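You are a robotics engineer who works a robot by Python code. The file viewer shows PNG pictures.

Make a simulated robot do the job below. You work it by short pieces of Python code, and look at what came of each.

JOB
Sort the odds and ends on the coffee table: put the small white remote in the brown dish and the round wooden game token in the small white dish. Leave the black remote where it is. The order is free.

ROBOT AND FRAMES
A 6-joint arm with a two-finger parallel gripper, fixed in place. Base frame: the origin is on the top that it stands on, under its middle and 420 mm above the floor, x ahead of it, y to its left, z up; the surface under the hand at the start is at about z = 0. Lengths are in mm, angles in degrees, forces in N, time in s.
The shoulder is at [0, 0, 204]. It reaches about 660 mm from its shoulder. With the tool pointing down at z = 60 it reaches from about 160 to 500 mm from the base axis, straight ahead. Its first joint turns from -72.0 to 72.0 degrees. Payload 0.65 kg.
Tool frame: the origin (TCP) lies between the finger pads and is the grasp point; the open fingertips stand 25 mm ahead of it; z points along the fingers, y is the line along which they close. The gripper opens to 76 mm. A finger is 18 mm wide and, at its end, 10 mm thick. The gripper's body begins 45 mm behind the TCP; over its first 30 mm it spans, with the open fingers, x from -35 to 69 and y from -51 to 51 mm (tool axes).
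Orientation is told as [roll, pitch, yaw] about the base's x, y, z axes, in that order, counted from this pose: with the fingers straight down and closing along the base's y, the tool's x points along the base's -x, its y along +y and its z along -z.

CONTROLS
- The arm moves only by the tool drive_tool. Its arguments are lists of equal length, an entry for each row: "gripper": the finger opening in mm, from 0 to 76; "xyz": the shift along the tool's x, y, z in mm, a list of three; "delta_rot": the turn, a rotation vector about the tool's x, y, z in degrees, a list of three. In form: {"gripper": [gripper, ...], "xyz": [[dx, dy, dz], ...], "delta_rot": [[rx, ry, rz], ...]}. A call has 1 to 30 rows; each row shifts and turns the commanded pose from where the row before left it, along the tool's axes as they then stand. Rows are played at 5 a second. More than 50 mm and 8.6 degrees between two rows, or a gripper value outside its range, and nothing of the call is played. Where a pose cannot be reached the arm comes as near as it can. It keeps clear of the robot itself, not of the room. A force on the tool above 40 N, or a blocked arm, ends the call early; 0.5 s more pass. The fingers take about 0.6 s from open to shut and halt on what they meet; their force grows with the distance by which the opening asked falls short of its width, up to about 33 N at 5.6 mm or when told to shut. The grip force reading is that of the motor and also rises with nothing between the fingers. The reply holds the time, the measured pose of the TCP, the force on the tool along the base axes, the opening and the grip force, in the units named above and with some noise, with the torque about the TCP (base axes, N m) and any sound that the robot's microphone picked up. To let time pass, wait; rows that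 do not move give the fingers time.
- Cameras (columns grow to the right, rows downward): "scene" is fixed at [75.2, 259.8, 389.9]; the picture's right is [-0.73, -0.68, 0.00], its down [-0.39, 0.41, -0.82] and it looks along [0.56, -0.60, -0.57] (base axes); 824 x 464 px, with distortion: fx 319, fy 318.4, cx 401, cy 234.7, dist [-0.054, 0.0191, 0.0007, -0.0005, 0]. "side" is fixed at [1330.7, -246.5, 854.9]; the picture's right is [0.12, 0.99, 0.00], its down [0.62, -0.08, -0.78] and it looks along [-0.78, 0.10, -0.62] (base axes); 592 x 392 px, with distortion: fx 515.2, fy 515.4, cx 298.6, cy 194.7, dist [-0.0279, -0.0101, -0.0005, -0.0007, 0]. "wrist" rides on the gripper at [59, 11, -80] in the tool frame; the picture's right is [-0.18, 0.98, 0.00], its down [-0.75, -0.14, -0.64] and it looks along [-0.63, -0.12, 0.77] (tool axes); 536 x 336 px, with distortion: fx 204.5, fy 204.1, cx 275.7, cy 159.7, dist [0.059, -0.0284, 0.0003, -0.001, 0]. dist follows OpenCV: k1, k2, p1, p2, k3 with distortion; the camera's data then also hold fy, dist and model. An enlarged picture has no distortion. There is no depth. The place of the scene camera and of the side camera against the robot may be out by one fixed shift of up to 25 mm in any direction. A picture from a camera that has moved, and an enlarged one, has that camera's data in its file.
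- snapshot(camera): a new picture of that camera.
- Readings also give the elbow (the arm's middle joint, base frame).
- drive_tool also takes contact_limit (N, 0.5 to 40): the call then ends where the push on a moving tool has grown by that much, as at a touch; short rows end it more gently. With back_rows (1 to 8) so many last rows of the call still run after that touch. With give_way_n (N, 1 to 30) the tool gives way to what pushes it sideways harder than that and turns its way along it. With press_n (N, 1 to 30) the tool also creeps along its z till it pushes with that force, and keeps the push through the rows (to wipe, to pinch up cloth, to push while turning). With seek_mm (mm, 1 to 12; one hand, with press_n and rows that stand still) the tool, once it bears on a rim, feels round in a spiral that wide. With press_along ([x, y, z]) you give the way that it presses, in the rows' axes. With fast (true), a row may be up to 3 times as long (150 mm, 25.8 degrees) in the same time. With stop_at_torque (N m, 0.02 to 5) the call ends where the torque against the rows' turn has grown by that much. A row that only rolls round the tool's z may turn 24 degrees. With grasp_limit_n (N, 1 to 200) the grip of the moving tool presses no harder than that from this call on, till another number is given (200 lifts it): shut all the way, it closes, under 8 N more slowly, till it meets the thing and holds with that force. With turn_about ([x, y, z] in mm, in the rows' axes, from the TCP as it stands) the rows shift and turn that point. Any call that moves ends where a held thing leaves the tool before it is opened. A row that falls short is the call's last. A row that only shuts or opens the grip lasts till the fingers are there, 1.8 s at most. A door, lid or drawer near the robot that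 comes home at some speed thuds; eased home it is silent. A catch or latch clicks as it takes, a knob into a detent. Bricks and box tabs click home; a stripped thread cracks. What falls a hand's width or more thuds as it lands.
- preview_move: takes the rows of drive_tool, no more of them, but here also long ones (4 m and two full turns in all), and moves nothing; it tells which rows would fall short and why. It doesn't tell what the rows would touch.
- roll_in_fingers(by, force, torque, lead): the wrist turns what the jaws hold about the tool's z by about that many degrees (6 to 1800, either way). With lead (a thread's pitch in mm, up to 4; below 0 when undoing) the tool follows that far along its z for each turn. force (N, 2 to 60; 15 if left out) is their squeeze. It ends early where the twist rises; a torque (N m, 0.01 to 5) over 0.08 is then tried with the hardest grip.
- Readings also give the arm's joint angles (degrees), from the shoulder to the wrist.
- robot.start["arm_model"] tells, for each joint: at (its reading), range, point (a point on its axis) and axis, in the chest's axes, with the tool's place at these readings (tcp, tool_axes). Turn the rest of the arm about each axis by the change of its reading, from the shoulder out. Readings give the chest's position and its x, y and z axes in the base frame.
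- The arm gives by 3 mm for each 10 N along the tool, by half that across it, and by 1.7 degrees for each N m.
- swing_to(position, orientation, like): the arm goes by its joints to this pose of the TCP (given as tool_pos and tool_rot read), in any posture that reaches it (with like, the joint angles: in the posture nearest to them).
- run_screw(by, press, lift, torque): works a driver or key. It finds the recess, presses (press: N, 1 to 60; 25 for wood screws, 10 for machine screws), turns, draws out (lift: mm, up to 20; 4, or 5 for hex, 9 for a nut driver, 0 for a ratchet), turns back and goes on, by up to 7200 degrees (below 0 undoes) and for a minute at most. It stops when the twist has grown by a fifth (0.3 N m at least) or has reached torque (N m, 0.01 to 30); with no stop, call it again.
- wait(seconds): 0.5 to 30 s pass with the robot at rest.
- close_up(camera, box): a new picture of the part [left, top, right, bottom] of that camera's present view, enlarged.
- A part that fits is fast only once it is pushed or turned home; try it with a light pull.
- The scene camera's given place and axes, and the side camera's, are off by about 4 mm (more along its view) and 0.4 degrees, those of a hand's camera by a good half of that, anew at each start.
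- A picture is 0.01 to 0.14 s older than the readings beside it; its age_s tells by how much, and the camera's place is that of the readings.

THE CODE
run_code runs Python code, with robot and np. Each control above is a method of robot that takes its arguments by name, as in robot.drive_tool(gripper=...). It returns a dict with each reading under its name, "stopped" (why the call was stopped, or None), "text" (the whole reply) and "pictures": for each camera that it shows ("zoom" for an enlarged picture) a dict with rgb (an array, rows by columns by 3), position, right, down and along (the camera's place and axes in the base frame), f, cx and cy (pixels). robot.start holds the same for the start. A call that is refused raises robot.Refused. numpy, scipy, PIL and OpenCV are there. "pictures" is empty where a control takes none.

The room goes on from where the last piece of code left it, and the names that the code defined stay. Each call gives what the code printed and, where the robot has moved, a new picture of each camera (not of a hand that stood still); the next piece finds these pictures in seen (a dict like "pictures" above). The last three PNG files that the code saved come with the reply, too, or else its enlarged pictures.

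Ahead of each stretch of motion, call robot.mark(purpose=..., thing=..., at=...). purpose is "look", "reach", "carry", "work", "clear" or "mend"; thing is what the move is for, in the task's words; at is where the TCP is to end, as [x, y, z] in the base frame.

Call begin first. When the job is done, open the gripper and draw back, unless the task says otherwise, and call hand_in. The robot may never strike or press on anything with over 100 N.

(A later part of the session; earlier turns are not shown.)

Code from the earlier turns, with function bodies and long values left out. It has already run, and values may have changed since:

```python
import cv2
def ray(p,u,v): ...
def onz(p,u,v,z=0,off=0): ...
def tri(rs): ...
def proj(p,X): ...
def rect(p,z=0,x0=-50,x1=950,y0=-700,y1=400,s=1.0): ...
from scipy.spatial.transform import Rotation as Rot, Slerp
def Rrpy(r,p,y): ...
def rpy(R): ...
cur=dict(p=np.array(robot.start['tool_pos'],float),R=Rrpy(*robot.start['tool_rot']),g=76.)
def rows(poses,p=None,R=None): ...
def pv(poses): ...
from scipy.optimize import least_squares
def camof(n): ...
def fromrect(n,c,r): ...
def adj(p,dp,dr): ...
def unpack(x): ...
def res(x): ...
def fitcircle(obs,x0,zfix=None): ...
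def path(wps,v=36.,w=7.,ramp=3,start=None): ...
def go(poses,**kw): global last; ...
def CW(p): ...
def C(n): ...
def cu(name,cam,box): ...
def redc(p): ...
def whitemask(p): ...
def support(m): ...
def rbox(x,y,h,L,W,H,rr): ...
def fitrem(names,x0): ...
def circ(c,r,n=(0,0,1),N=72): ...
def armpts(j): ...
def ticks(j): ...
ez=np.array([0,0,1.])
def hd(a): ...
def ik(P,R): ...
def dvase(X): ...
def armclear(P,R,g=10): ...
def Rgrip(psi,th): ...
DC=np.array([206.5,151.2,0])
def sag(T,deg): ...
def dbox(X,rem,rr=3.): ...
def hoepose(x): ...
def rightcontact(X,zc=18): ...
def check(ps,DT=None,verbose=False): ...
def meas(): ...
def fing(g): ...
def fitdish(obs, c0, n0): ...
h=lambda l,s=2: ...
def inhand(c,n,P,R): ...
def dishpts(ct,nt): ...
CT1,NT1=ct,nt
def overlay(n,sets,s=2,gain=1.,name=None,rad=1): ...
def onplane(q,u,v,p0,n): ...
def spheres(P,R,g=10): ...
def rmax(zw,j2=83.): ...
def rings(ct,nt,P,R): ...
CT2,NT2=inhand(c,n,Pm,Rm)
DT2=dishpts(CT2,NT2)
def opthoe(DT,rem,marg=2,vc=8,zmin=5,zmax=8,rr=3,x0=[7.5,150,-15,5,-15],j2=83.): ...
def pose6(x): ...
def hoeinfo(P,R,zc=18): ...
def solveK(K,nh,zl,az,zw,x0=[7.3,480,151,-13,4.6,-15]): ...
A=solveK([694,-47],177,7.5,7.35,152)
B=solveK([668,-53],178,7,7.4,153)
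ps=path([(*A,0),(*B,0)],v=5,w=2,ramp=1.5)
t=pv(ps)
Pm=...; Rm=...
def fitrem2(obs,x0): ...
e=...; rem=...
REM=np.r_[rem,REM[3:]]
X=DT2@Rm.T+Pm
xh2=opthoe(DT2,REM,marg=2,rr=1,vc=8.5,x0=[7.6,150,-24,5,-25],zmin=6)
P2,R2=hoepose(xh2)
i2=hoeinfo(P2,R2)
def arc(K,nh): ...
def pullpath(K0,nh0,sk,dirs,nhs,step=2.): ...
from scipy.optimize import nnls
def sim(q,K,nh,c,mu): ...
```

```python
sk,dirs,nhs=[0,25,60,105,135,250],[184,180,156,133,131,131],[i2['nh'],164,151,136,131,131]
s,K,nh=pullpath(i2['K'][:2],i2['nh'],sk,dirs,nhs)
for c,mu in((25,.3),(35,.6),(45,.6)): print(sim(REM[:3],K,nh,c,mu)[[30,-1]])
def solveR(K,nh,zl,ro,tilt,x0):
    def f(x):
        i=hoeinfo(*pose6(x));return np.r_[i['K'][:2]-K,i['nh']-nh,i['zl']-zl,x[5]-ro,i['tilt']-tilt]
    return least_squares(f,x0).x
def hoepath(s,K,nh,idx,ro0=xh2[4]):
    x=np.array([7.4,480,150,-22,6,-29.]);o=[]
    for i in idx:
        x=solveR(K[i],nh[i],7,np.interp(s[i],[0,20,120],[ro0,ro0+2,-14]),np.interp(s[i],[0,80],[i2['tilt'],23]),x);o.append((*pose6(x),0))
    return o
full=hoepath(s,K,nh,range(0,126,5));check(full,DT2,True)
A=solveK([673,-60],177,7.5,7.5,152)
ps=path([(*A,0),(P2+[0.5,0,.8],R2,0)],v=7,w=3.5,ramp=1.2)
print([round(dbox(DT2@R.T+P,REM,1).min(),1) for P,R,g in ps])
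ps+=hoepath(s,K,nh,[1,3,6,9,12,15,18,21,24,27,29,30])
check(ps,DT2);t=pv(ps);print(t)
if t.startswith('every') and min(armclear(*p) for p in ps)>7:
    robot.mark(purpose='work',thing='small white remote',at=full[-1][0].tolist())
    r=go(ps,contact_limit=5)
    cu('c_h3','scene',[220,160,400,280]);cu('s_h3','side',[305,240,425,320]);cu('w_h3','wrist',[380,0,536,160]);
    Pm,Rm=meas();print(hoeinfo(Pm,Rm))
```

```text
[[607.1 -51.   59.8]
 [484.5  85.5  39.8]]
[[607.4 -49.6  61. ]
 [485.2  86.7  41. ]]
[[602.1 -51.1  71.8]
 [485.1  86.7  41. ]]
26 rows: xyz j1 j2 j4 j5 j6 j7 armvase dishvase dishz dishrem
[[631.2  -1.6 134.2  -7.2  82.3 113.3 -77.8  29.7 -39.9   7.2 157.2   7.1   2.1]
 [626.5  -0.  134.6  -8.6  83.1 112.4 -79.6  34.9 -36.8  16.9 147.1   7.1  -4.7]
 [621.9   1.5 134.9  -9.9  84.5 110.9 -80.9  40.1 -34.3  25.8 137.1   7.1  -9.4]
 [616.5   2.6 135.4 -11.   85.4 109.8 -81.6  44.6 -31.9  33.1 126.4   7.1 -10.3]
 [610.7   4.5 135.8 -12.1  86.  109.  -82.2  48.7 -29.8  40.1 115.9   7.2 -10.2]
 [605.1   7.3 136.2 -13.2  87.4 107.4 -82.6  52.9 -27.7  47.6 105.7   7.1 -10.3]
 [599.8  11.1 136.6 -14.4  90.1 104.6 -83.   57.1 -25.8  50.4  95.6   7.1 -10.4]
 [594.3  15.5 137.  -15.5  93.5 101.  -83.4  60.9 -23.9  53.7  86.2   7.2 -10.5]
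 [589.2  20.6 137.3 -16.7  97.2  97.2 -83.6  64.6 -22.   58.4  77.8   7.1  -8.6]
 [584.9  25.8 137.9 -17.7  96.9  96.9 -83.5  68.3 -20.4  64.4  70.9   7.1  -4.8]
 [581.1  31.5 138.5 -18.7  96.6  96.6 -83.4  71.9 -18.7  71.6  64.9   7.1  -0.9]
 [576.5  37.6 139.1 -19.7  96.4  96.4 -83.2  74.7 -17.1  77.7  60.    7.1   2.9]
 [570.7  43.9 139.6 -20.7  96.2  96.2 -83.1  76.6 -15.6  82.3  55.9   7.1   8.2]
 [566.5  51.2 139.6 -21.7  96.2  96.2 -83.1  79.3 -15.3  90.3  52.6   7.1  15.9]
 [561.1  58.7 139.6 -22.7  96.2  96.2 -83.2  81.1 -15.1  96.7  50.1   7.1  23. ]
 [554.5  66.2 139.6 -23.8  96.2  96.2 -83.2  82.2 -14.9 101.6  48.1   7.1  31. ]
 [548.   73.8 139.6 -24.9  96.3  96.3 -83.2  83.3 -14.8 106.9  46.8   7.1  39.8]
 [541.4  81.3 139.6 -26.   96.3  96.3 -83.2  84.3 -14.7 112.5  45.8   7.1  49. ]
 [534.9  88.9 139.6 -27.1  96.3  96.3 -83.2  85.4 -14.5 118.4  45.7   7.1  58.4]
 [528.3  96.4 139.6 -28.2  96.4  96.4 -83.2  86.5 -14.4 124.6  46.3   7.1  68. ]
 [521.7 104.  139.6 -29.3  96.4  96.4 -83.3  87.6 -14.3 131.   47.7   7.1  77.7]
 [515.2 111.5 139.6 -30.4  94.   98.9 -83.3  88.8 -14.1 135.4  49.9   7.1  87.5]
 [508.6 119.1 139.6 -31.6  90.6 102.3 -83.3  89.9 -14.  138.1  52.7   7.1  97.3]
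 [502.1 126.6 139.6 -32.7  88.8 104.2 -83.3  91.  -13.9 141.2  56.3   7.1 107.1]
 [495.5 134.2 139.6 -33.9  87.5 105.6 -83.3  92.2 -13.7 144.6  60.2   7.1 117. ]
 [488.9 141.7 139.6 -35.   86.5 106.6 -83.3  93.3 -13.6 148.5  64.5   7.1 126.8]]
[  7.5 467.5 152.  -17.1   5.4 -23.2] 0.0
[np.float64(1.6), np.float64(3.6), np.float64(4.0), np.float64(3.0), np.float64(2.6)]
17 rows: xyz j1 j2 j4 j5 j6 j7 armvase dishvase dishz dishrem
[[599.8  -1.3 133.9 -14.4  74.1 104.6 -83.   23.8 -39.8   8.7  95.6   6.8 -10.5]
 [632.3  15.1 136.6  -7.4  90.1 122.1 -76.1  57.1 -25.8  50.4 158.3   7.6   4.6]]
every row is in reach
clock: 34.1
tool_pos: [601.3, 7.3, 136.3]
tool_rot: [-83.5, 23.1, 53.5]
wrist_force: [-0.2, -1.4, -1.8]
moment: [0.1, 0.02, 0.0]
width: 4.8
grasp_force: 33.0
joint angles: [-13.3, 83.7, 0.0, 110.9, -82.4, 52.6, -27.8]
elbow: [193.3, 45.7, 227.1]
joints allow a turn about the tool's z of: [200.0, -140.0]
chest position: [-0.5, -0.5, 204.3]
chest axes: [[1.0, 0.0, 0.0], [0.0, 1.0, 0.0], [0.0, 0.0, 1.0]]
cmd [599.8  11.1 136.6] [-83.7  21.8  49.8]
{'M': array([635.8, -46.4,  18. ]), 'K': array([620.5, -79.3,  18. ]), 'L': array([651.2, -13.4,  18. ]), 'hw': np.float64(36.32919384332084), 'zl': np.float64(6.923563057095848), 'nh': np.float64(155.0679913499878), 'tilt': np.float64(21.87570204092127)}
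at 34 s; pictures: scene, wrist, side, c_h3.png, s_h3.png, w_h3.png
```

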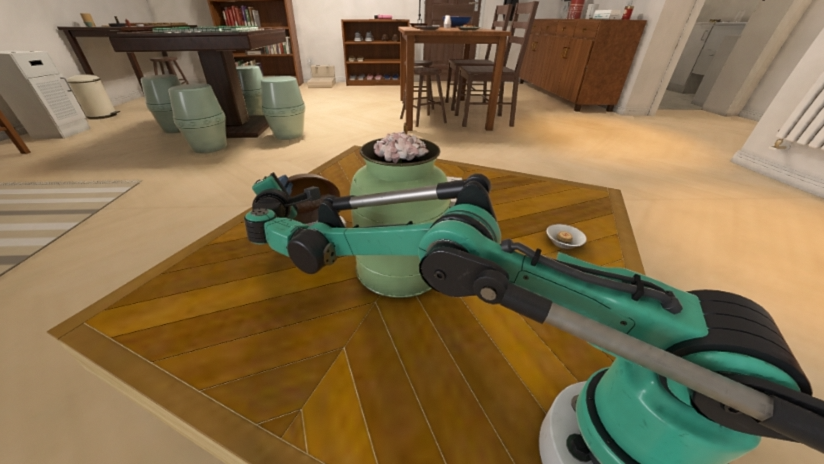

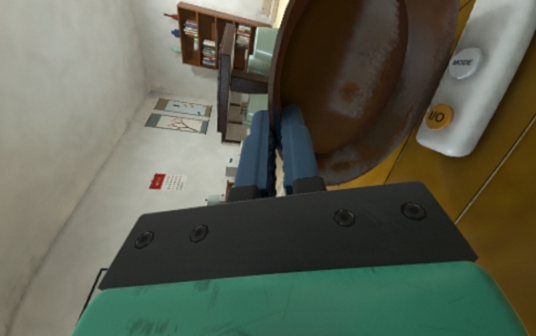

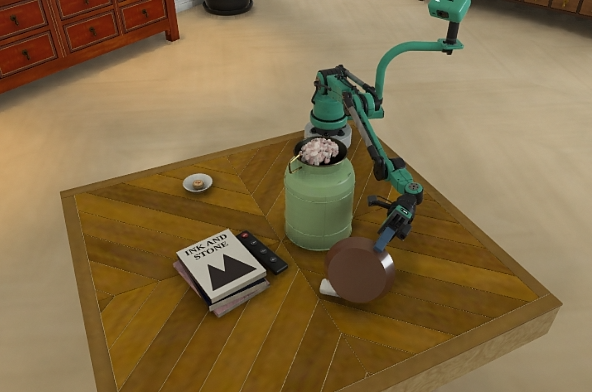

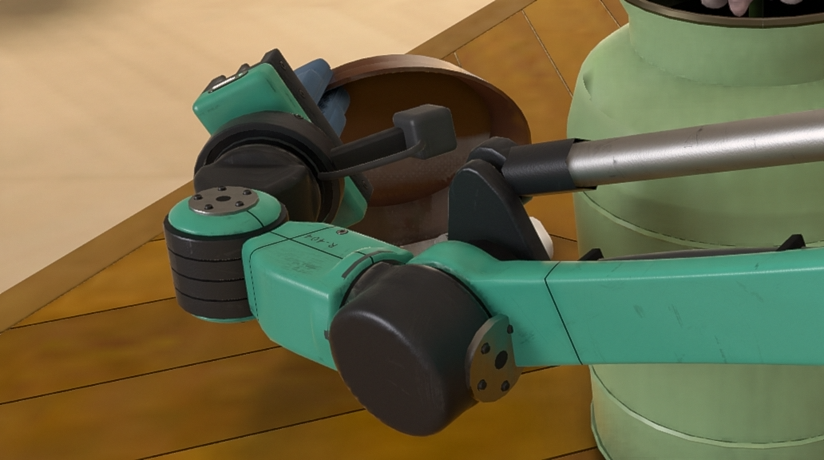

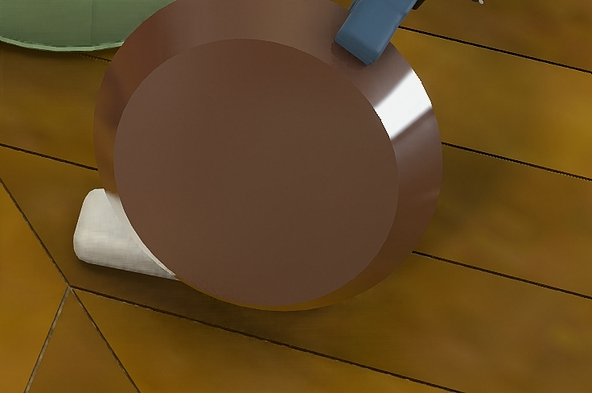

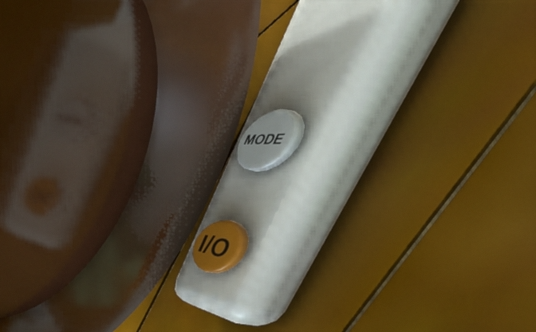

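```python
rem,e=fitrem2([('s_h3',[(95,190),(80,215),(74,245),(100,265),(160,277)]),('w_h3',[(280,45),(215,190),(220,318),(330,225),(420,68)])],[610,-52,66]);print(rem,e)
REM=np.r_[rem,REM[3:]];i3=hoeinfo(Pm,Rm);print('d',(i3['K'][:2]-rem[:2])@hd(rem[2])[:2])
sk,dirs,nhs=[0,45,75,195],[156,133,131,131],[i3['nh'],138,132,131]
s,K,nh=pullpath(i3['K'][:2],i3['nh'],sk,dirs,nhs,step=1.)
for c,mu in((25,.3),(35,.6),(45,.6)): print(sim(REM[:3],K,nh,c,mu)[[60,-1]])
def hoepath(idx):
    x=np.array([13,480,150,-36,6,-23.]);o=[]
    for i in idx:
        x=solveR(K[i],nh[i],7.5,np.interp(s[i],[0,20,45,75,195],[-22,-12,-3,0,0]),np.interp(s[i],[0,45],[i3['tilt'],21]),x);o.append((*pose6(x),0))
    return o
full=hoepath(range(0,196,10));check(full,DT2,True)
print(robot.preview_move(gripper=[0],xyz=[[0,0,0]],delta_rot=[[0,0,0]])['text'])
for d in (2,4,6,8,10,14):
    print(d,robot.preview_move(gripper=[0],xyz=[(cur['R'].T@(d*hd(14))).tolist()],delta_rot=[[0,0,0]])['text'])
```

```text
[607.9 -56.3  68.3] 0.9618129295330459
d -16.724318060635312
[[572.2 -17.6  43.8]
 [485.3  84.3  39.8]]
[[573.  -16.9  43.8]
 [486.1  85.   39.8]]
[[572.  -16.8  45.7]
 [486.1  85.   39.8]]
20 rows: xyz j1 j2 j4 j5 j6 j7 armvase dishvase dishz dishrem
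[[599.7   5.1 137.6 -12.9  81.8 112.6 -82.   51.6 -27.   40.8 101.7   7.6   1.8]
 [592.6   5.1 140.4 -13.3  78.5 114.1 -80.6  53.2 -22.7  36.2  92.8   7.6  -5.1]
 [585.4   5.9 142.6 -13.8  75.8 115.4 -79.5  54.9 -18.1  32.8  84.4   7.6 -10.4]
 [579.5   8.8 143.8 -14.6  75.  115.3 -79.1  57.6 -14.3  33.9  76.9   7.6 -10.4]
 [573.7  12.5 144.7 -15.5  74.5 115.1 -78.8  60.3 -10.4  36.6  70.3   7.6 -10.2]
 [568.3  17.9 145.1 -16.6  74.4 114.8 -78.8  62.9  -7.7  41.3  65.    7.6 -10.4]
 [562.9  24.8 145.2 -17.8  74.6 114.5 -79.   65.5  -6.1  47.5  60.2   7.6  -7.1]
 [557.5  31.6 145.3 -19.   75.  114.1 -79.2  68.1  -4.6  54.3  56.1   7.6  -1.3]
 [551.6  38.9 145.3 -20.1  74.5 114.6 -79.3  70.   -3.7  60.4  52.8   7.6   2.8]
 [545.2  46.5 145.3 -21.3  73.3 115.9 -79.4  71.2  -3.5  65.6  50.    7.6  10.3]
 [538.7  54.  145.3 -22.4  72.2 117.  -79.4  72.5  -3.2  71.3  48.    7.6  18.8]
 [532.3  61.6 145.3 -23.6  71.2 118.1 -79.5  73.7  -3.   77.3  46.7   7.6  25.9]
 [525.8  69.1 145.3 -24.8  70.3 119.  -79.6  74.9  -2.7  83.7  46.2   7.6  34.3]
 [519.3  76.7 145.3 -26.   69.5 119.9 -79.6  76.2  -2.5  90.4  46.5   7.6  43.3]
 [512.9  84.3 145.3 -27.2  68.9 120.6 -79.7  77.5  -2.3  97.4  47.1   7.6  52.6]
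 [506.4  91.8 145.3 -28.4  68.2 121.3 -79.7  78.8  -2.  104.6  48.6   7.6  62.1]
 [499.9  99.4 145.3 -29.6  67.7 121.8 -79.8  80.   -1.8 112.1  50.8   7.6  71.7]
 [493.5 106.9 145.3 -30.9  67.3 122.3 -79.8  81.3  -1.5 119.8  53.7   7.6  81.3]
 [487.  114.5 145.3 -32.1  66.9 122.8 -79.8  82.7  -1.3 125.6  57.3   7.6  91.1]
 [480.5 122.1 145.3 -33.4  66.5 123.1 -79.9  84.   -1.1 129.3  61.5   7.6 100.8]]
every row is in reach
2 every row is in reach
4 would fall short: row 1 (row 1: joint 2 at its end (1 is at the shoulder); short by 4.0 mm and 0.0 degrees; no clear posture reaches the last pose from here; it does with the tool turned by [10.0, 7.0, 27.0] degrees about the base axes)
6 would fall short: row 1 (row 1: joint 2 at its end (1 is at the shoulder); short by 6.0 mm and 0.0 degrees; no clear posture reaches the last pose from here; it does with the tool turned by [10.0, 7.0, 27.0] degrees about the base axes)
8 would fall short: row 1 (row 1: joint 2 at its end (1 is at the shoulder); short by 8.0 mm and 0.0 degrees; no clear posture reaches the last pose from here; it does with the tool turned by [10.0, 7.0, 27.0] degrees about the base axes)
10 would fall short: row 1 (row 1: joint 2 at its end (1 is at the shoulder); short by 10.0 mm and 0.0 degrees; no clear posture reaches the last pose from here; it does with the tool turned by [10.0, 7.0, 27.0] degrees about the base axes)
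14 would fall short: row 1 (row 1: joint 2 at its end (1 is at the shoulder); short by 14.0 mm and 0.0 degrees; no clear posture reaches the last pose from here; it does with the tool turned by [10.0, 7.0, 27.0] degrees about the base axes)
at 34 s; pictures: scene, wrist, side
```

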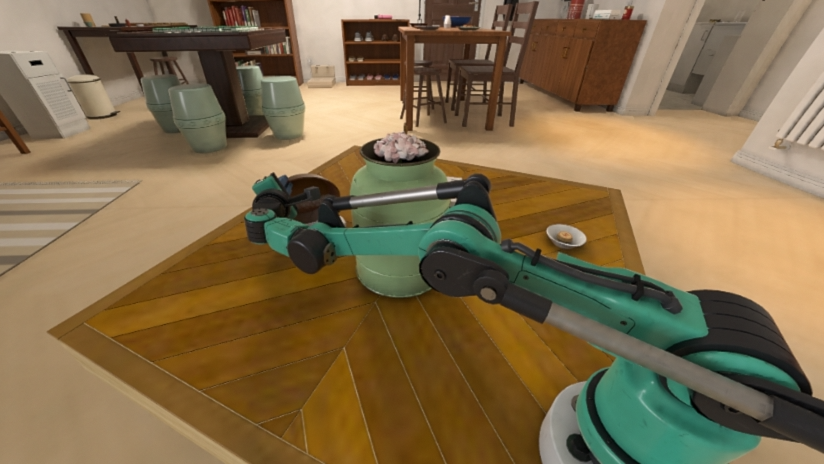

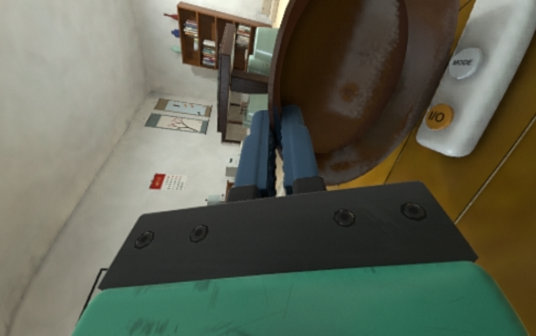

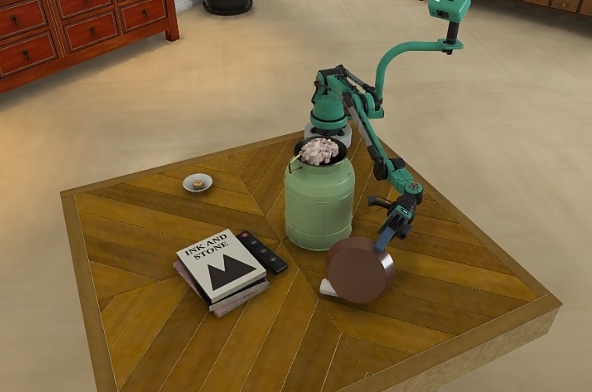

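```python
cur['p'],cur['R']=Pm.copy(),Rm.copy()
s,K,nh=pullpath(i3['K'][:2],i3['nh'],[0,45,75,202],dirs,nhs,step=1.)
idx=np.cumsum([3,6,8,9,10,10,11,11,12,12,12,12,12,12,12,12,11,10,8,6,3]);print(idx[-1])
ps=hoepath(idx);check(ps,DT2);t=pv(ps);print(t)
if t.startswith('every') and max(ik(*p[:2])[0][1] for p in ps)<83.2:
    robot.mark(purpose='work',thing='small white remote',at=ps[-1][0].tolist())
    r=go(ps)
    cu('c_h4','scene',[210,170,410,320]);cu('s_h4','side',[340,190,460,280]);cu('w_h4','wrist',[380,0,536,180]);
    Pm,Rm=meas();print(hoeinfo(Pm,Rm))
```

```text
202
21 rows: xyz j1 j2 j4 j5 j6 j7 armvase dishvase dishz dishrem
[[472.7   5.  138.5 -34.9  66.2 113.1 -81.5  52.1 -25.7  33.3  46.3   7.6 -10.5]
 [597.6 131.1 145.3 -13.   80.7 123.5 -78.7  85.5  -0.8 134.2  99.    7.6 112.6]]
every row is in reach
clock: 38.5
tool_pos: [472.8, 132.1, 145.2]
tool_rot: [-80.2, -0.1, 39.6]
wrist_force: [0.8, -0.4, -1.5]
moment: [0.03, 0.04, 0.03]
width: 4.8
grasp_force: 33.2
joint angles: [-35.1, 66.3, 0.0, 123.7, -80.2, 85.5, -0.7]
elbow: [148.6, 103.7, 283.2]
joints allow a turn about the tool's z of: [170.0, -170.0]
chest position: [-0.5, -0.5, 204.3]
chest axes: [[1.0, 0.0, 0.0], [0.0, 1.0, 0.0], [0.0, 0.0, 1.0]]
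cmd [472.7 131.1 145.3] [-79.9   0.   39.5]
{'M': array([508. ,  88.6,  18. ]), 'K': array([481.8,  65.8,  18. ]), 'L': array([534.3, 111.5,  18. ]), 'hw': np.float64(34.792616364987666), 'zl': np.float64(7.679136621296195), 'nh': np.float64(131.09761346236317), 'tilt': np.float64(21.269206183423545)}
at 39 s; pictures: scene, wrist, side, c_h4.png, s_h4.png, w_h4.png
```

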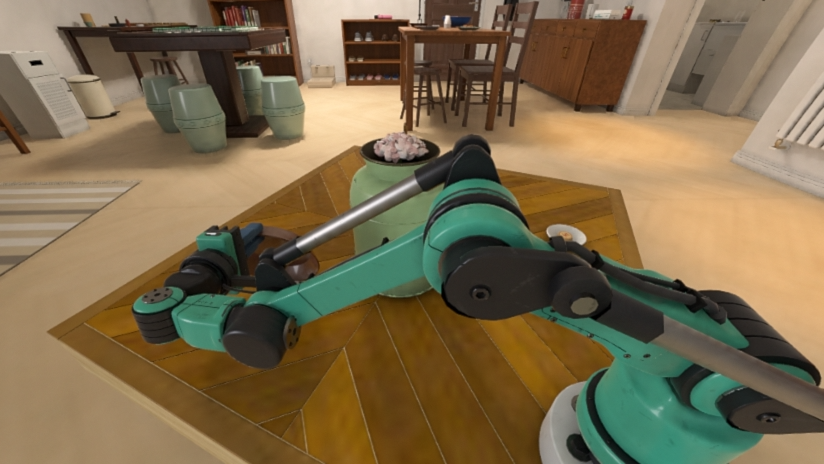

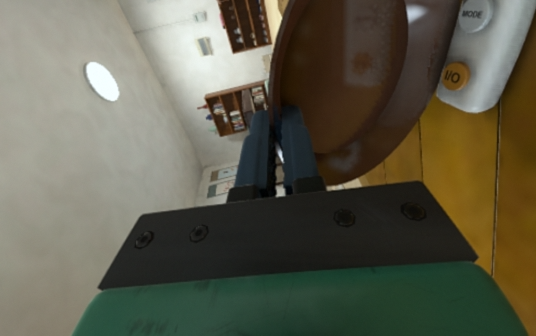

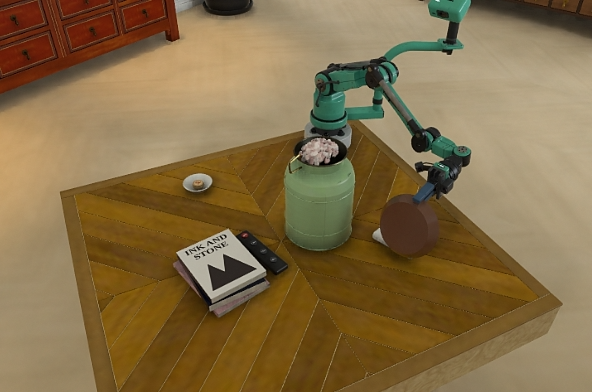

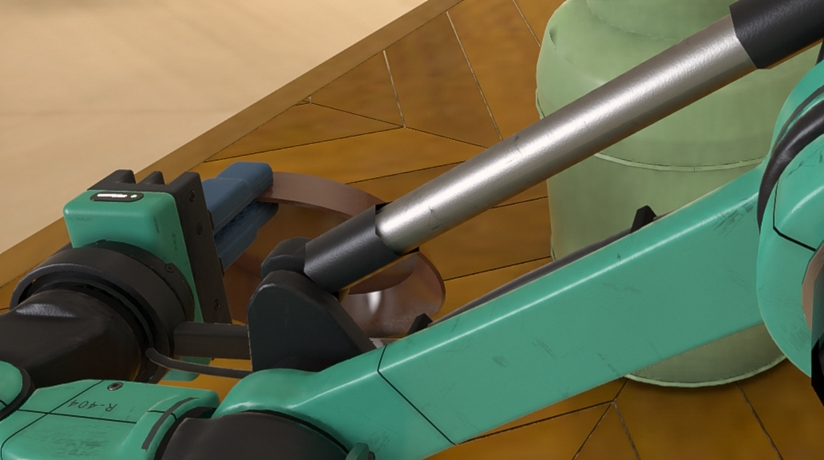

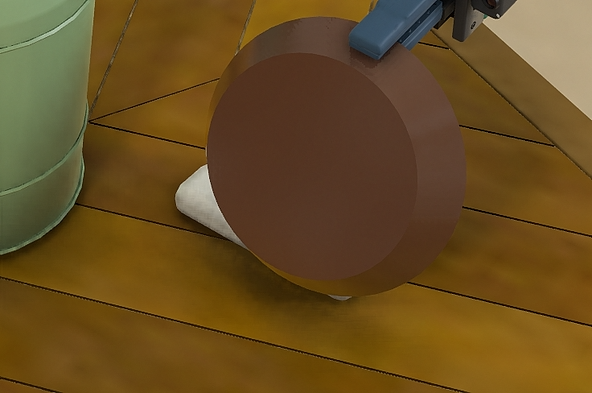

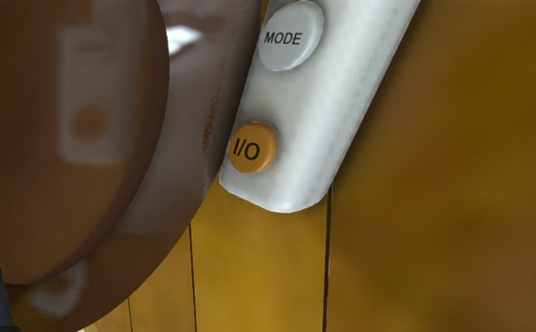

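```python
rem,e=fitrem2([('s_h4',[(200,168),(180,186),(176,203),(200,223),(235,243)]),('w_h4',[(222,183),(250,201),(290,212),(325,193),(360,120),(405,30)])],[482,88,41]);print(rem,e)
REM=np.r_[rem,REM[3:]]
Pr=np.r_[rem[:2],29];Rr=Rrpy(0,0,rem[2]);print(ik(Pr,Rr),armclear(Pr,Rr,60))
def levelpose(psi,c):
    R=Rgrip(psi,59);n=R@((NT1+NT2)/2);n/=np.linalg.norm(n);v=np.cross(n,ez);R=Rot.from_rotvec(v/np.linalg.norm(v)*np.arccos(n[2])).as_matrix()@R
    return np.array(c)-R@((CT1+CT2)/2),R
Pd,Rd=levelpose(116,DC+[1,-1,0]);print(Pd,ik(Pd,Rd),armclear(Pd,Rd))
ps=path([(cur['p']+4*hd(-49)+[0,0,12],cur['R'],0),(cur['p']+[0,0,48],Rgrip(129,162),0),([405,140,186],Rgrip(127,130),0),([325,122,140],Rgrip(122,97),0),(Pd+[8,5,36],levelpose(117,DC)[1],0),(Pd+[0,0,7],Rd,0)],v=27,w=7)
check(ps,DT2,True);print(pv(ps+[(Pd-[0,0,2],Rd,0)]))
```

```text
[475.9  87.   41.3] 0.7349621268899935
(array([-10.4,  75. ,   0. , 107.7,   0. ,  90. , -31. ]), np.float64(383.89636945102797)) 38.522497313410796
[241.7  82.3  32.9] (array([ -1.5,  36.5,   0. , 161.3,  28. , 103.6, -20.6]), np.float64(185.19509669100296)) 31.558607830864005
22 rows: xyz j1 j2 j4 j5 j6 j7 armvase dishvase dishz dishrem
[[474.1 129.5 150.  -34.6  65.4 122.8 -80.   85.2  -0.8 133.3  66.1  12.4   5.4]
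 [475.3 128.2 163.5 -34.4  62.8 120.5 -79.4  85.   -0.9 133.4  65.7  25.3  11.3]
 [474.1 129.8 185.8 -34.3  57.9 114.7 -75.7  85.3  -1.2 136.2  69.6  44.1  23.1]
 [470.9 132.  193.2 -34.1  54.5 109.7 -69.   85.5  -1.7 137.6  76.4  46.6  25.6]
 [462.1 134.2 192.6 -33.9  51.1 107.4 -62.3  86.   -2.2 136.   81.4  43.   25.4]
 [447.7 136.6 191.4 -33.9  46.7 106.3 -55.6  86.5  -2.5 133.3  85.8  40.9  38.3]
 [429.6 138.7 189.4 -33.9  41.8 105.9 -48.9  87.2  -2.6 130.8  92.7  40.2  54.1]
 [410.8 139.9 186.9 -33.7  36.9 105.7 -42.2  87.6  -2.7 129.  101.   40.9  78.1]
 [393.6 139.4 182.9 -32.8  32.6 105.9 -35.5  87.9  -2.9 127.2 108.6  42.  100.2]
 [375.8 136.4 174.6 -31.5  28.4 107.5 -28.9  88.   -3.4 124.4 114.7  40.7 115.8]
 [358.4 132.1 163.9 -29.7  24.6 110.  -22.3  88.1  -4.2 122.1 120.   37.2 125.1]
 [342.6 127.5 152.8 -27.4  21.5 112.8 -15.6  88.3  -5.6 113.5 124.7  33.2 129.3]
 [328.8 123.2 142.8 -24.8  19.3 115.5  -9.   88.8  -7.4 102.3 129.9  31.8 130.9]
 [316.9 119.3 134.3 -21.8  17.9 118.1  -2.4  89.7  -9.6  92.  135.   33.5 134. ]
 [305.4 114.9 126.3 -18.6  17.  121.1   4.1  91.2 -12.   82.5 137.1  37.  139. ]
 [293.9 110.  118.1 -15.1  16.8 124.9  10.4  93.3 -14.5  74.6 138.6  41.6 145.2]
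 [282.  104.4 108.8 -11.4  17.7 129.6  16.5  96.1 -16.8  67.9 140.4  46.1 152.3]
 [269.1  97.9  96.8  -7.4  19.9 136.   22.3  99.5 -18.8  58.3 142.8  48.7 156.4]
 [254.6  90.1  78.1  -3.6  24.4 145.2  27.2 102.9 -20.3  40.7 144.8  43.  158.3]
 [245.9  85.1  58.2  -2.1  29.2 153.   28.2 103.7 -20.6  35.3 145.8  25.6 158.4]
 [242.8  83.   44.9  -1.7  32.8 157.6  28.1 103.7 -20.6  33.4 146.   12.1 157.9]
 [241.7  82.3  39.9  -1.5  34.2 159.4  28.  103.6 -20.6  32.7 146.    7.1 158. ]]
every row is in reach
at 39 s; pictures: scene, wrist, side
```

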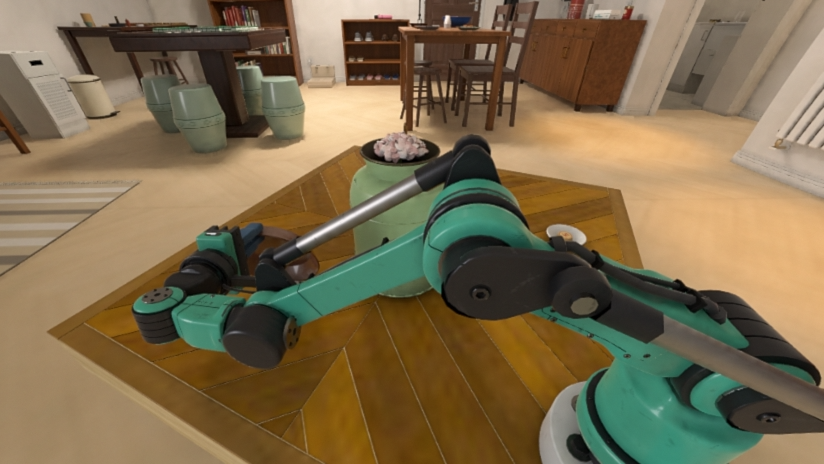

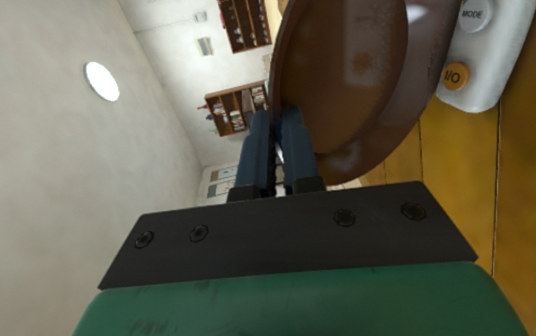

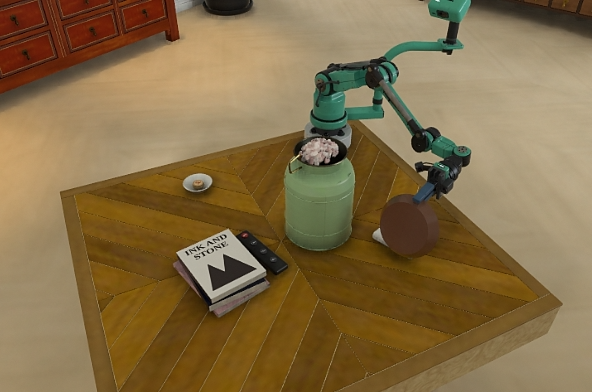

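```python
robot.mark(purpose='carry',thing='brown dish',at=Pd.tolist())
r=go(ps)
cu('w_p','wrist',[190,0,480,180]);cu('c_p','scene',[280,330,480,464]);cu('s_p','side',[345,140,435,200]);
Pm,Rm=meas();print(Pm+Rm@CT1,Rm@NT1*100)
for nm,s_ in(('w_p',1),('c_p',1),('s_p',2)): overlay(nm,rings(CT1,NT1,Pm,Rm),s=s_,gain=1.5)
```

```text
clock: 43.3
tool_pos: [240.2, 83.6, 39.0]
tool_rot: [30.1, 1.6, 26.3]
wrist_force: [-0.3, -0.7, -3.2]
moment: [-0.14, -0.04, 0.0]
width: 4.8
grasp_force: 33.1
joint angles: [-2.0, 33.7, 0.0, 159.3, 27.4, 103.1, -20.5]
elbow: [110.8, 1.7, 365.9]
joints allow a turn about the tool's z of: [190.0, -150.0]
chest position: [-0.5, -0.5, 204.3]
chest axes: [[1.0, 0.0, 0.0], [0.0, 1.0, 0.0], [0.0, 0.0, 1.0]]
cmd [241.7  82.3  39.9] [30.9  1.7 26. ]
[206.3 151.4   4.7] [ -1.1   0.7 100. ]
at 43 s; pictures: scene, wrist, side, o_w_p.png, o_c_p.png, o_s_p.png
```

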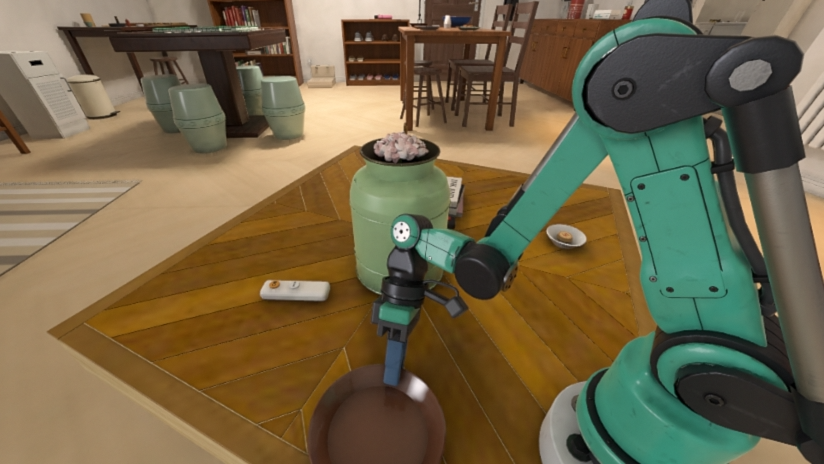

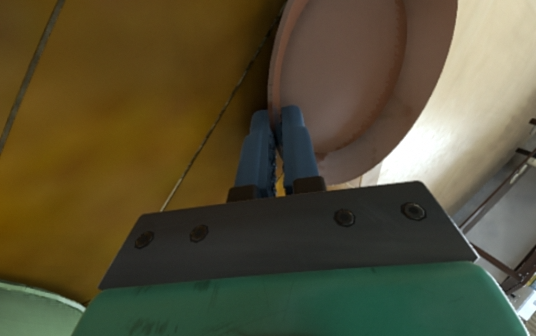

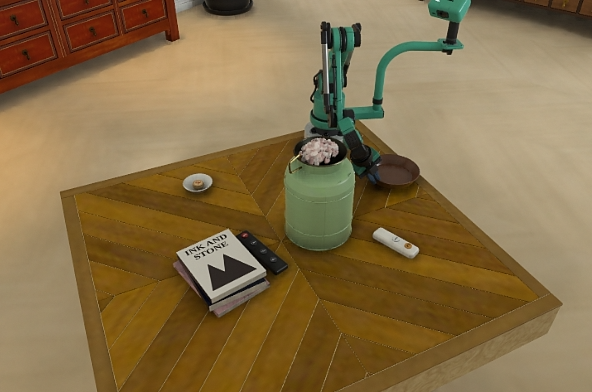

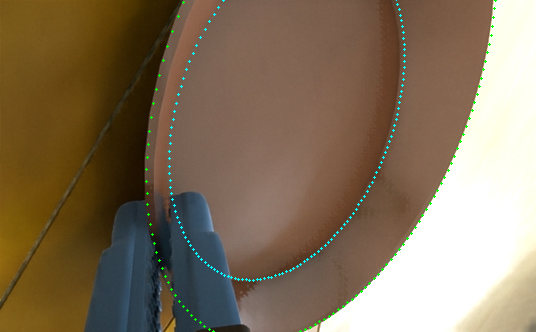

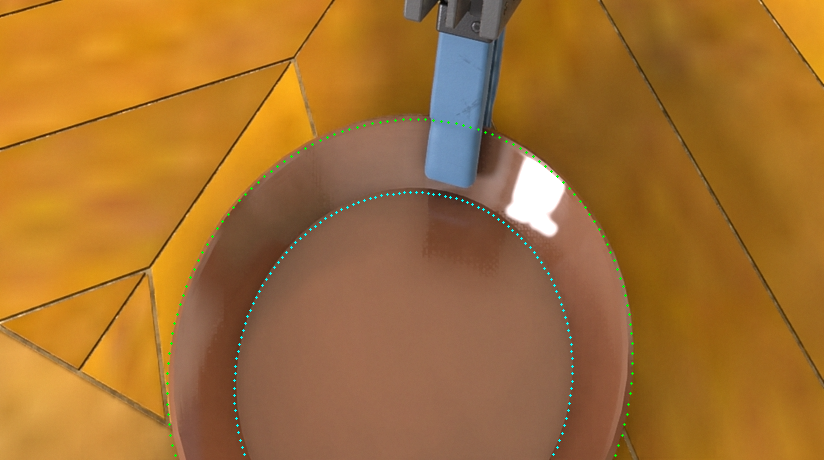

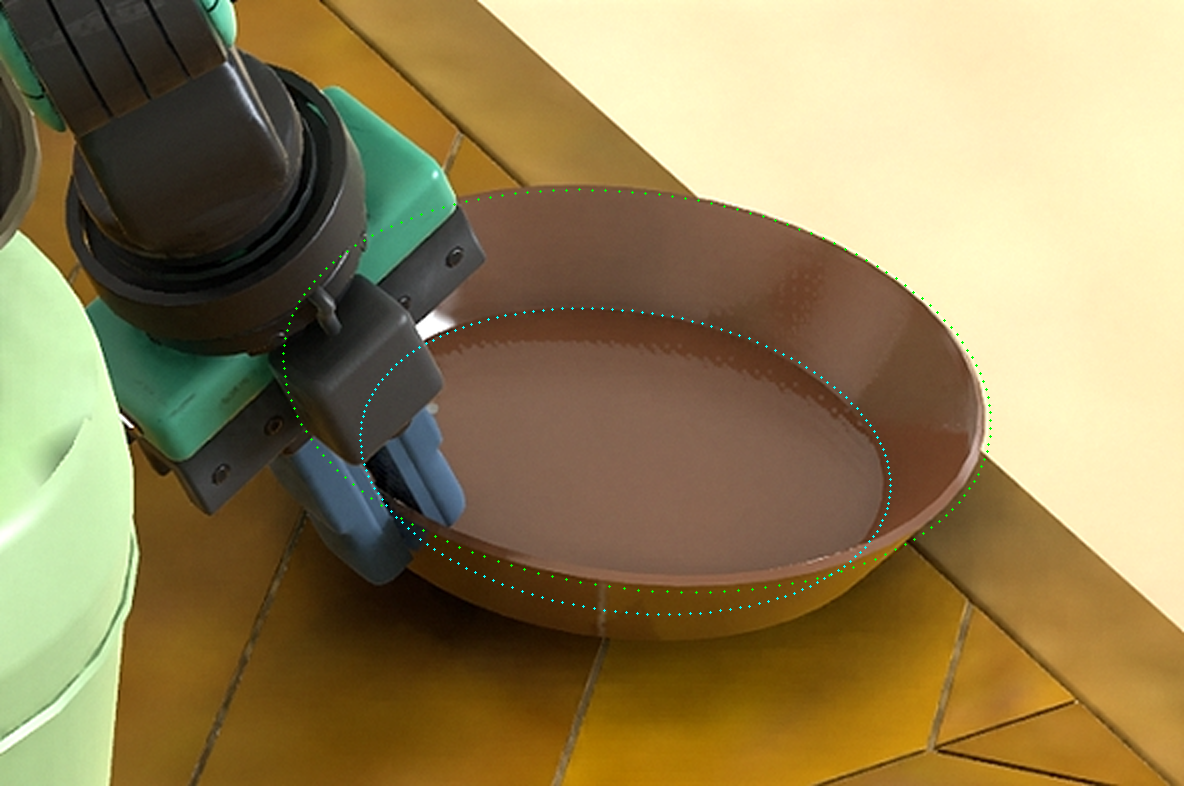

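```python
p0=cur['p'].copy()
r=go([(p0-[0,0,d],Rd,0) for d in (2,4,5.3,6.3)],contact_limit=4)
if r['stopped'] or r['wrist_force'][2]>-1.2 or abs(r['moment'][0])<0.08:
    robot.mark(purpose='clear',thing='brown dish',at=(cur['p']-35*Rd[:,2]).tolist())
    r=go([(cur['p'],cur['R'],14)])
cu('s_r3','side',[355,215,440,272]);cu('c_r3','scene',[245,262,345,320]);cu('s_p2','side',[345,140,435,200]);
x,e=fitrem(['s_r3','c_r3'],REM);print(x,e)
```

```text
clock: 44.4
tool_pos: [240.2, 82.0, 34.4]
tool_rot: [30.9, 1.5, 26.2]
wrist_force: [0.5, 0.4, -1.1]
moment: [-0.09, 0.02, 0.01]
width: 4.8
grasp_force: 33.1
joint angles: [-1.6, 36.2, 0.0, 161.3, 28.1, 103.5, -20.8]
elbow: [118.3, 1.3, 363.7]
joints allow a turn about the tool's z of: [190.0, -150.0]
chest position: [-0.5, -0.5, 204.3]
chest axes: [[1.0, 0.0, 0.0], [0.0, 1.0, 0.0], [0.0, 0.0, 1.0]]
cmd [241.7  82.3  33.6] [30.9  1.7 26. ]
clock: 45.2
tool_pos: [240.2, 82.0, 34.4]
tool_rot: [30.9, 1.5, 26.2]
wrist_force: [-0.4, -1.0, -0.5]
mean force: [-0.06, -0.36, -0.38]
moment: [0.05, 0.05, 0.03]
width: 13.7
grasp_force: 0.2
joint angles: [-1.6, 36.2, 0.0, 161.3, 28.1, 103.5, -20.8]
elbow: [118.3, 1.3, 363.7]
joints allow a turn about the tool's z of: [190.0, -150.0]
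chest position: [-0.5, -0.5, 204.3]
chest axes: [[1.0, 0.0, 0.0], [0.0, 1.0, 0.0], [0.0, 0.0, 1.0]]
cmd [241.7  82.3  33.6] [30.9  1.7 26. ]
[475.   87.2  41.4 114.7  35.8  21.2   8.7] 0.7404068171225971
at 45 s; pictures: scene, wrist, side, s_r3.png, c_r3.png, s_p2.png
```

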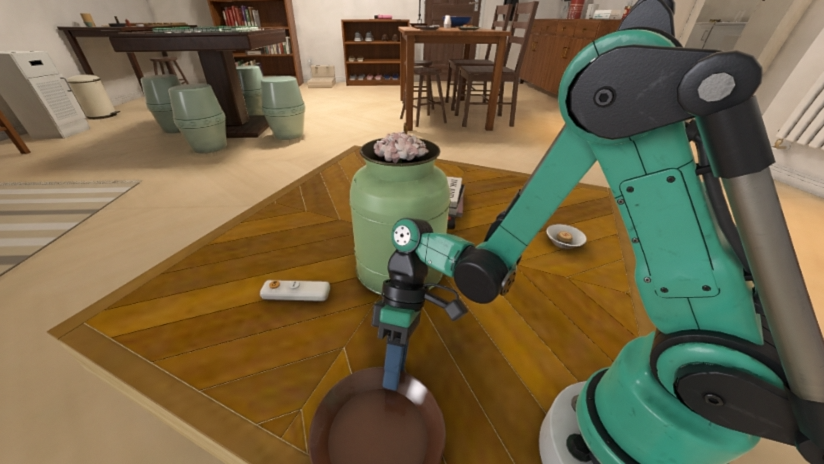

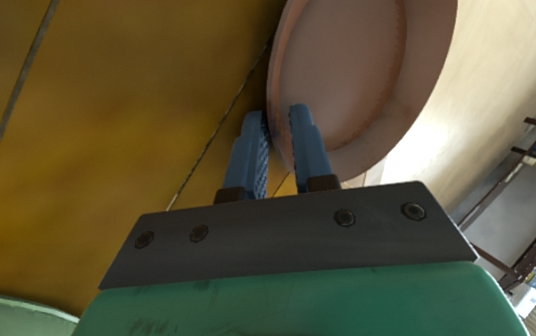

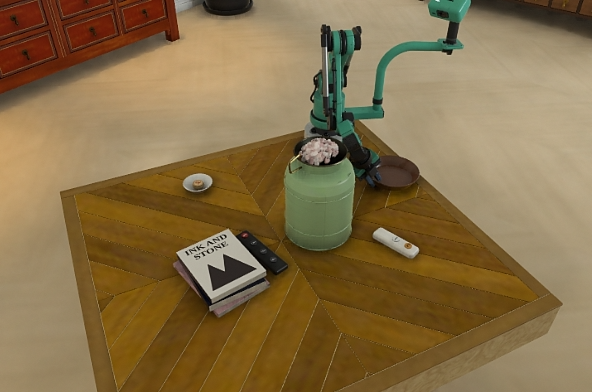

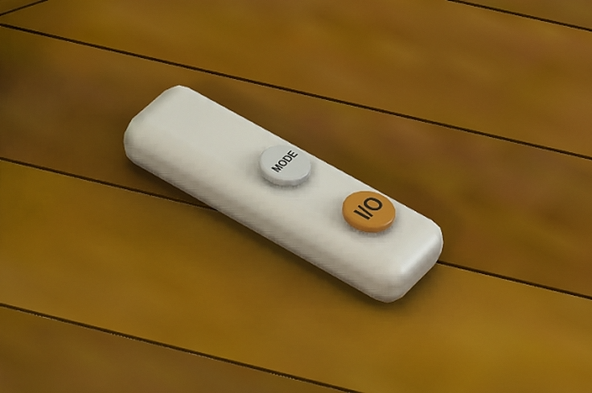

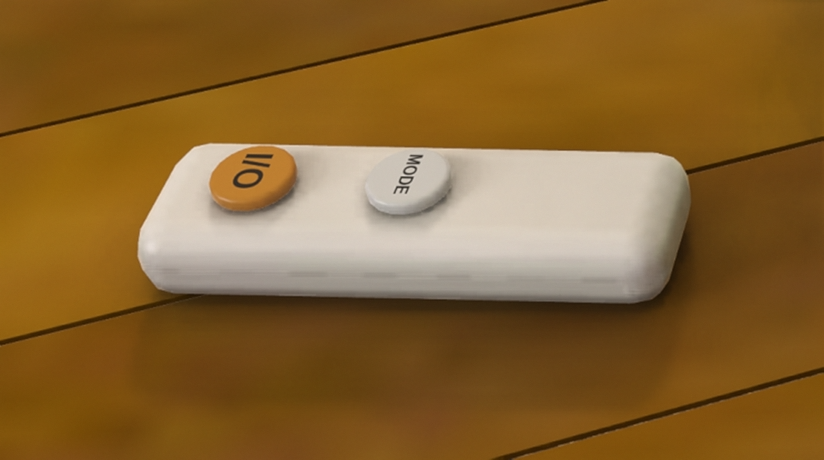

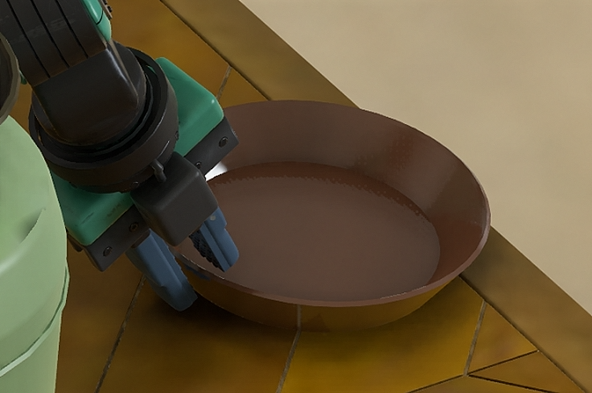

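```python
REM=x.copy();Rr=Rrpy(0,0,41.4);Pr=np.array([475.5,87,29.])
p0=cur['p'].copy()
ps=path([(p0-15*Rd[:,2],Rd,14),(p0-30*Rd[:,2],Rd,14),([320,82,105],Rrpy(10,0,32),40),([440,87,98],Rrpy(0,0,40),58),(Pr+[0,0,36],Rr,58)],v=34,w=6,ramp=2.5)
check(ps,None,True);print([ (Rd.T@(P+25*R[:,2]-p0-25*Rd[:,2])).round(1) for P,R,g in ps[:4]]);t=pv(ps);print(t)
if t.startswith('every') and min(armclear(*p) for p in ps)>15:
    robot.mark(purpose='reach',thing='small white remote',at=Pr.tolist())
    r=go(ps)
    cu('w_r4','wrist',[140,0,420,180]);cu('s_r4','side',[355,195,440,272]);cu('s_p3','side',[350,145,440,205])
    overlay('w_r4',[(rbox(*REM)[::7],(255,0,0))],s=2)
```

```text
13 rows: xyz j1 j2 j4 j5 j6 j7 armvase dishvase dishz dishrem
[[243.5  79.   40.   -0.8  34.4 159.   27.9 104.  -21.2  29.2]
 [248.1  69.5  56.8   1.1  29.7 153.2  27.5 104.9 -22.9  24.2]
 [265.3  71.4  80.5  -1.   23.9 142.6  24.4 102.5 -22.8  28.7]
 [281.2  75.2  93.1  -3.9  21.5 135.7  19.9  99.4 -22.3  39.3]
 [296.9  78.7 100.8  -6.7  21.1 130.8  15.3  96.7 -21.9  38.6]
 [314.2  81.4 104.7  -9.1  22.6 127.3  10.6  94.4 -21.9  38.6]
 [338.3  83.3 104.8 -10.9  26.7 124.4   6.1  92.4 -22.6  38.2]
 [369.3  85.  103.8 -11.7  33.4 120.5   2.9  91.2 -24.3  39.8]
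 [400.3  86.2 102.  -11.7  40.9 115.9   1.1  90.5 -26.2  45.9]
 [431.2  86.9  99.2 -11.4  49.5 110.1   0.1  90.1 -28.2  46.7]
 [458.4  87.   86.3 -10.8  60.  104.9  -0.1  90.  -30.   43.4]
 [471.   87.   71.  -10.5  67.  103.   -0.   90.  -30.7  43.3]
 [475.5  87.   65.  -10.4  69.9 102.1   0.   90.  -31.   43.6]]
[array([ 0. , -0. , -7.5]), array([  0.5,  -0.4, -27.3]), array([-15. ,   5.4, -51.1]), array([-30.7,   6.8, -64.3])]
every row is in reach
clock: 48.3
tool_pos: [473.8, 85.6, 65.0]
tool_rot: [-0.1, 0.0, 41.5]
wrist_force: [0.8, 0.0, 0.4]
moment: [0.04, 0.0, 0.01]
width: 57.5
grasp_force: 0.2
joint angles: [-10.4, 69.2, 0.0, 102.6, -0.1, 89.9, -31.1]
elbow: [182.3, 34.8, 275.7]
joints allow a turn about the tool's z of: [200.0, -140.0]
chest position: [-0.5, -0.5, 204.3]
chest axes: [[1.0, 0.0, 0.0], [0.0, 1.0, 0.0], [0.0, 0.0, 1.0]]
cmd [475.5  87.   65. ] [ 0.   0.  41.4]
at 48 s; pictures: scene, wrist, side, s_r4.png, s_p3.png, o_w_r4.png
```

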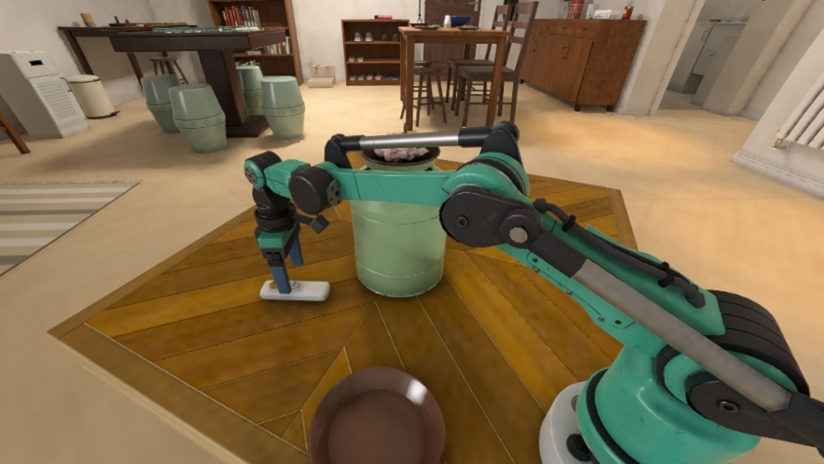

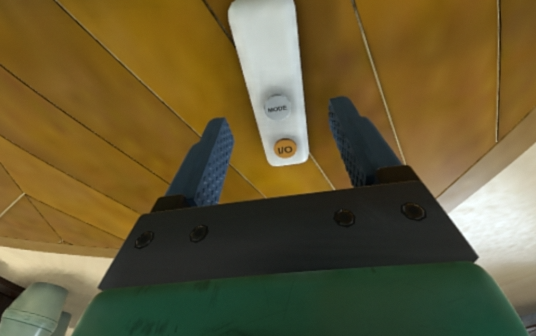

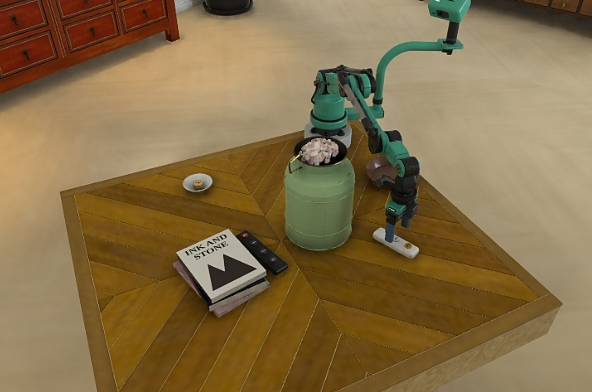

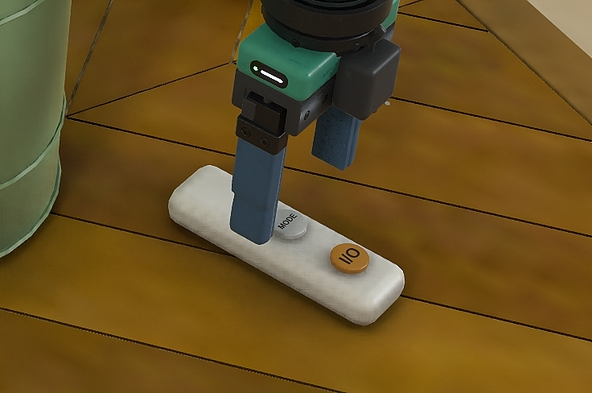

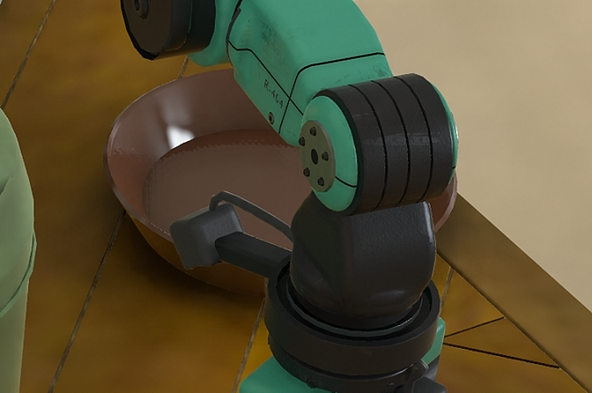

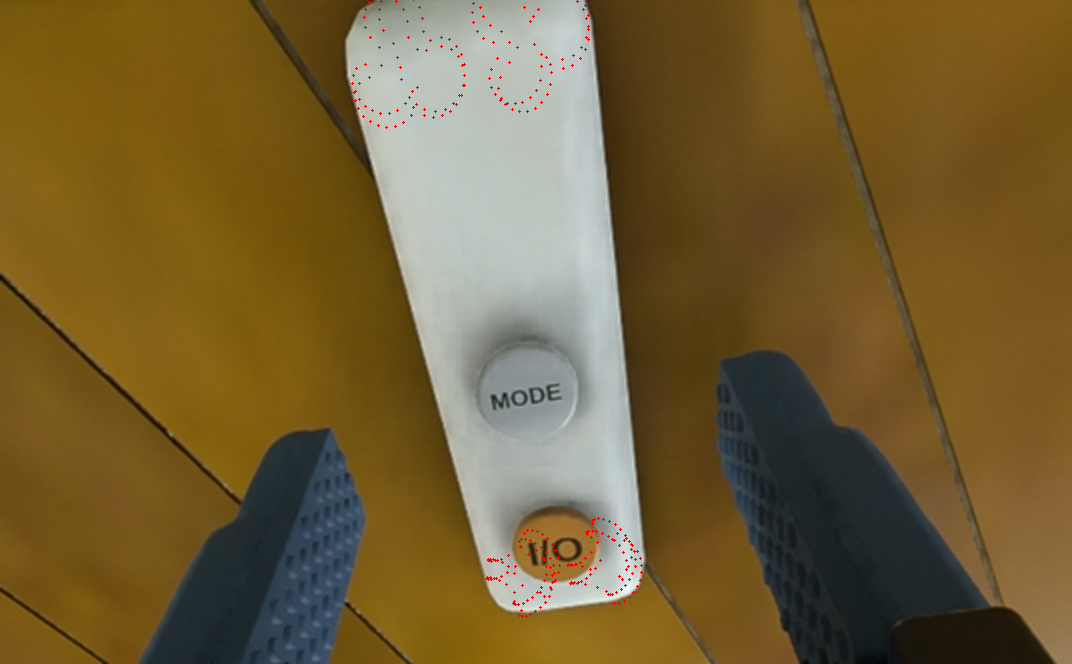

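```python
Pq=Pr+[1.0,1.3,0]
ps=path([(Pq,Rr,54)],v=14,ramp=1.8)
r=go(ps+[(Pq,Rr,0)],grasp_limit_n=18)
cu('w_r5','wrist',[140,0,420,200]);cu('s_r5','side',[355,195,440,272]);cu('c_p5','scene',[280,355,475,464])
Pm,Rm=meas();GR=(Pm,Rm)
overlay('w_r5',[(rbox(*REM)[::7],(255,0,0))],s=2);overlay('c_p5',[(circ(DC+[0,0,25.3],74.5,N=200),(0,255,0)),(circ(DC+[0,0,6],56.3,N=200),(0,255,255))],s=1)
```

```text
clock: 51.0
tool_pos: [477.8, 88.1, 29.6]
tool_rot: [-0.1, -0.1, 41.4]
wrist_force: [0.7, -0.8, 0.2]
moment: [0.02, 0.01, 0.01]
width: 35.6
grasp_force: 15.9
joint angles: [-10.5, 75.7, 0.0, 107.0, -0.1, 89.9, -30.9]
elbow: [191.2, 32.6, 251.9]
joints allow a turn about the tool's z of: [200.0, -140.0]
chest position: [-0.5, -0.5, 204.3]
chest axes: [[1.0, 0.0, 0.0], [0.0, 1.0, 0.0], [0.0, 0.0, 1.0]]
cmd [476.5  88.3  29. ] [ 0.   0.  41.4]
at 51 s; pictures: scene, wrist, side, c_p5.png, o_w_r5.png, o_c_p5.png
```

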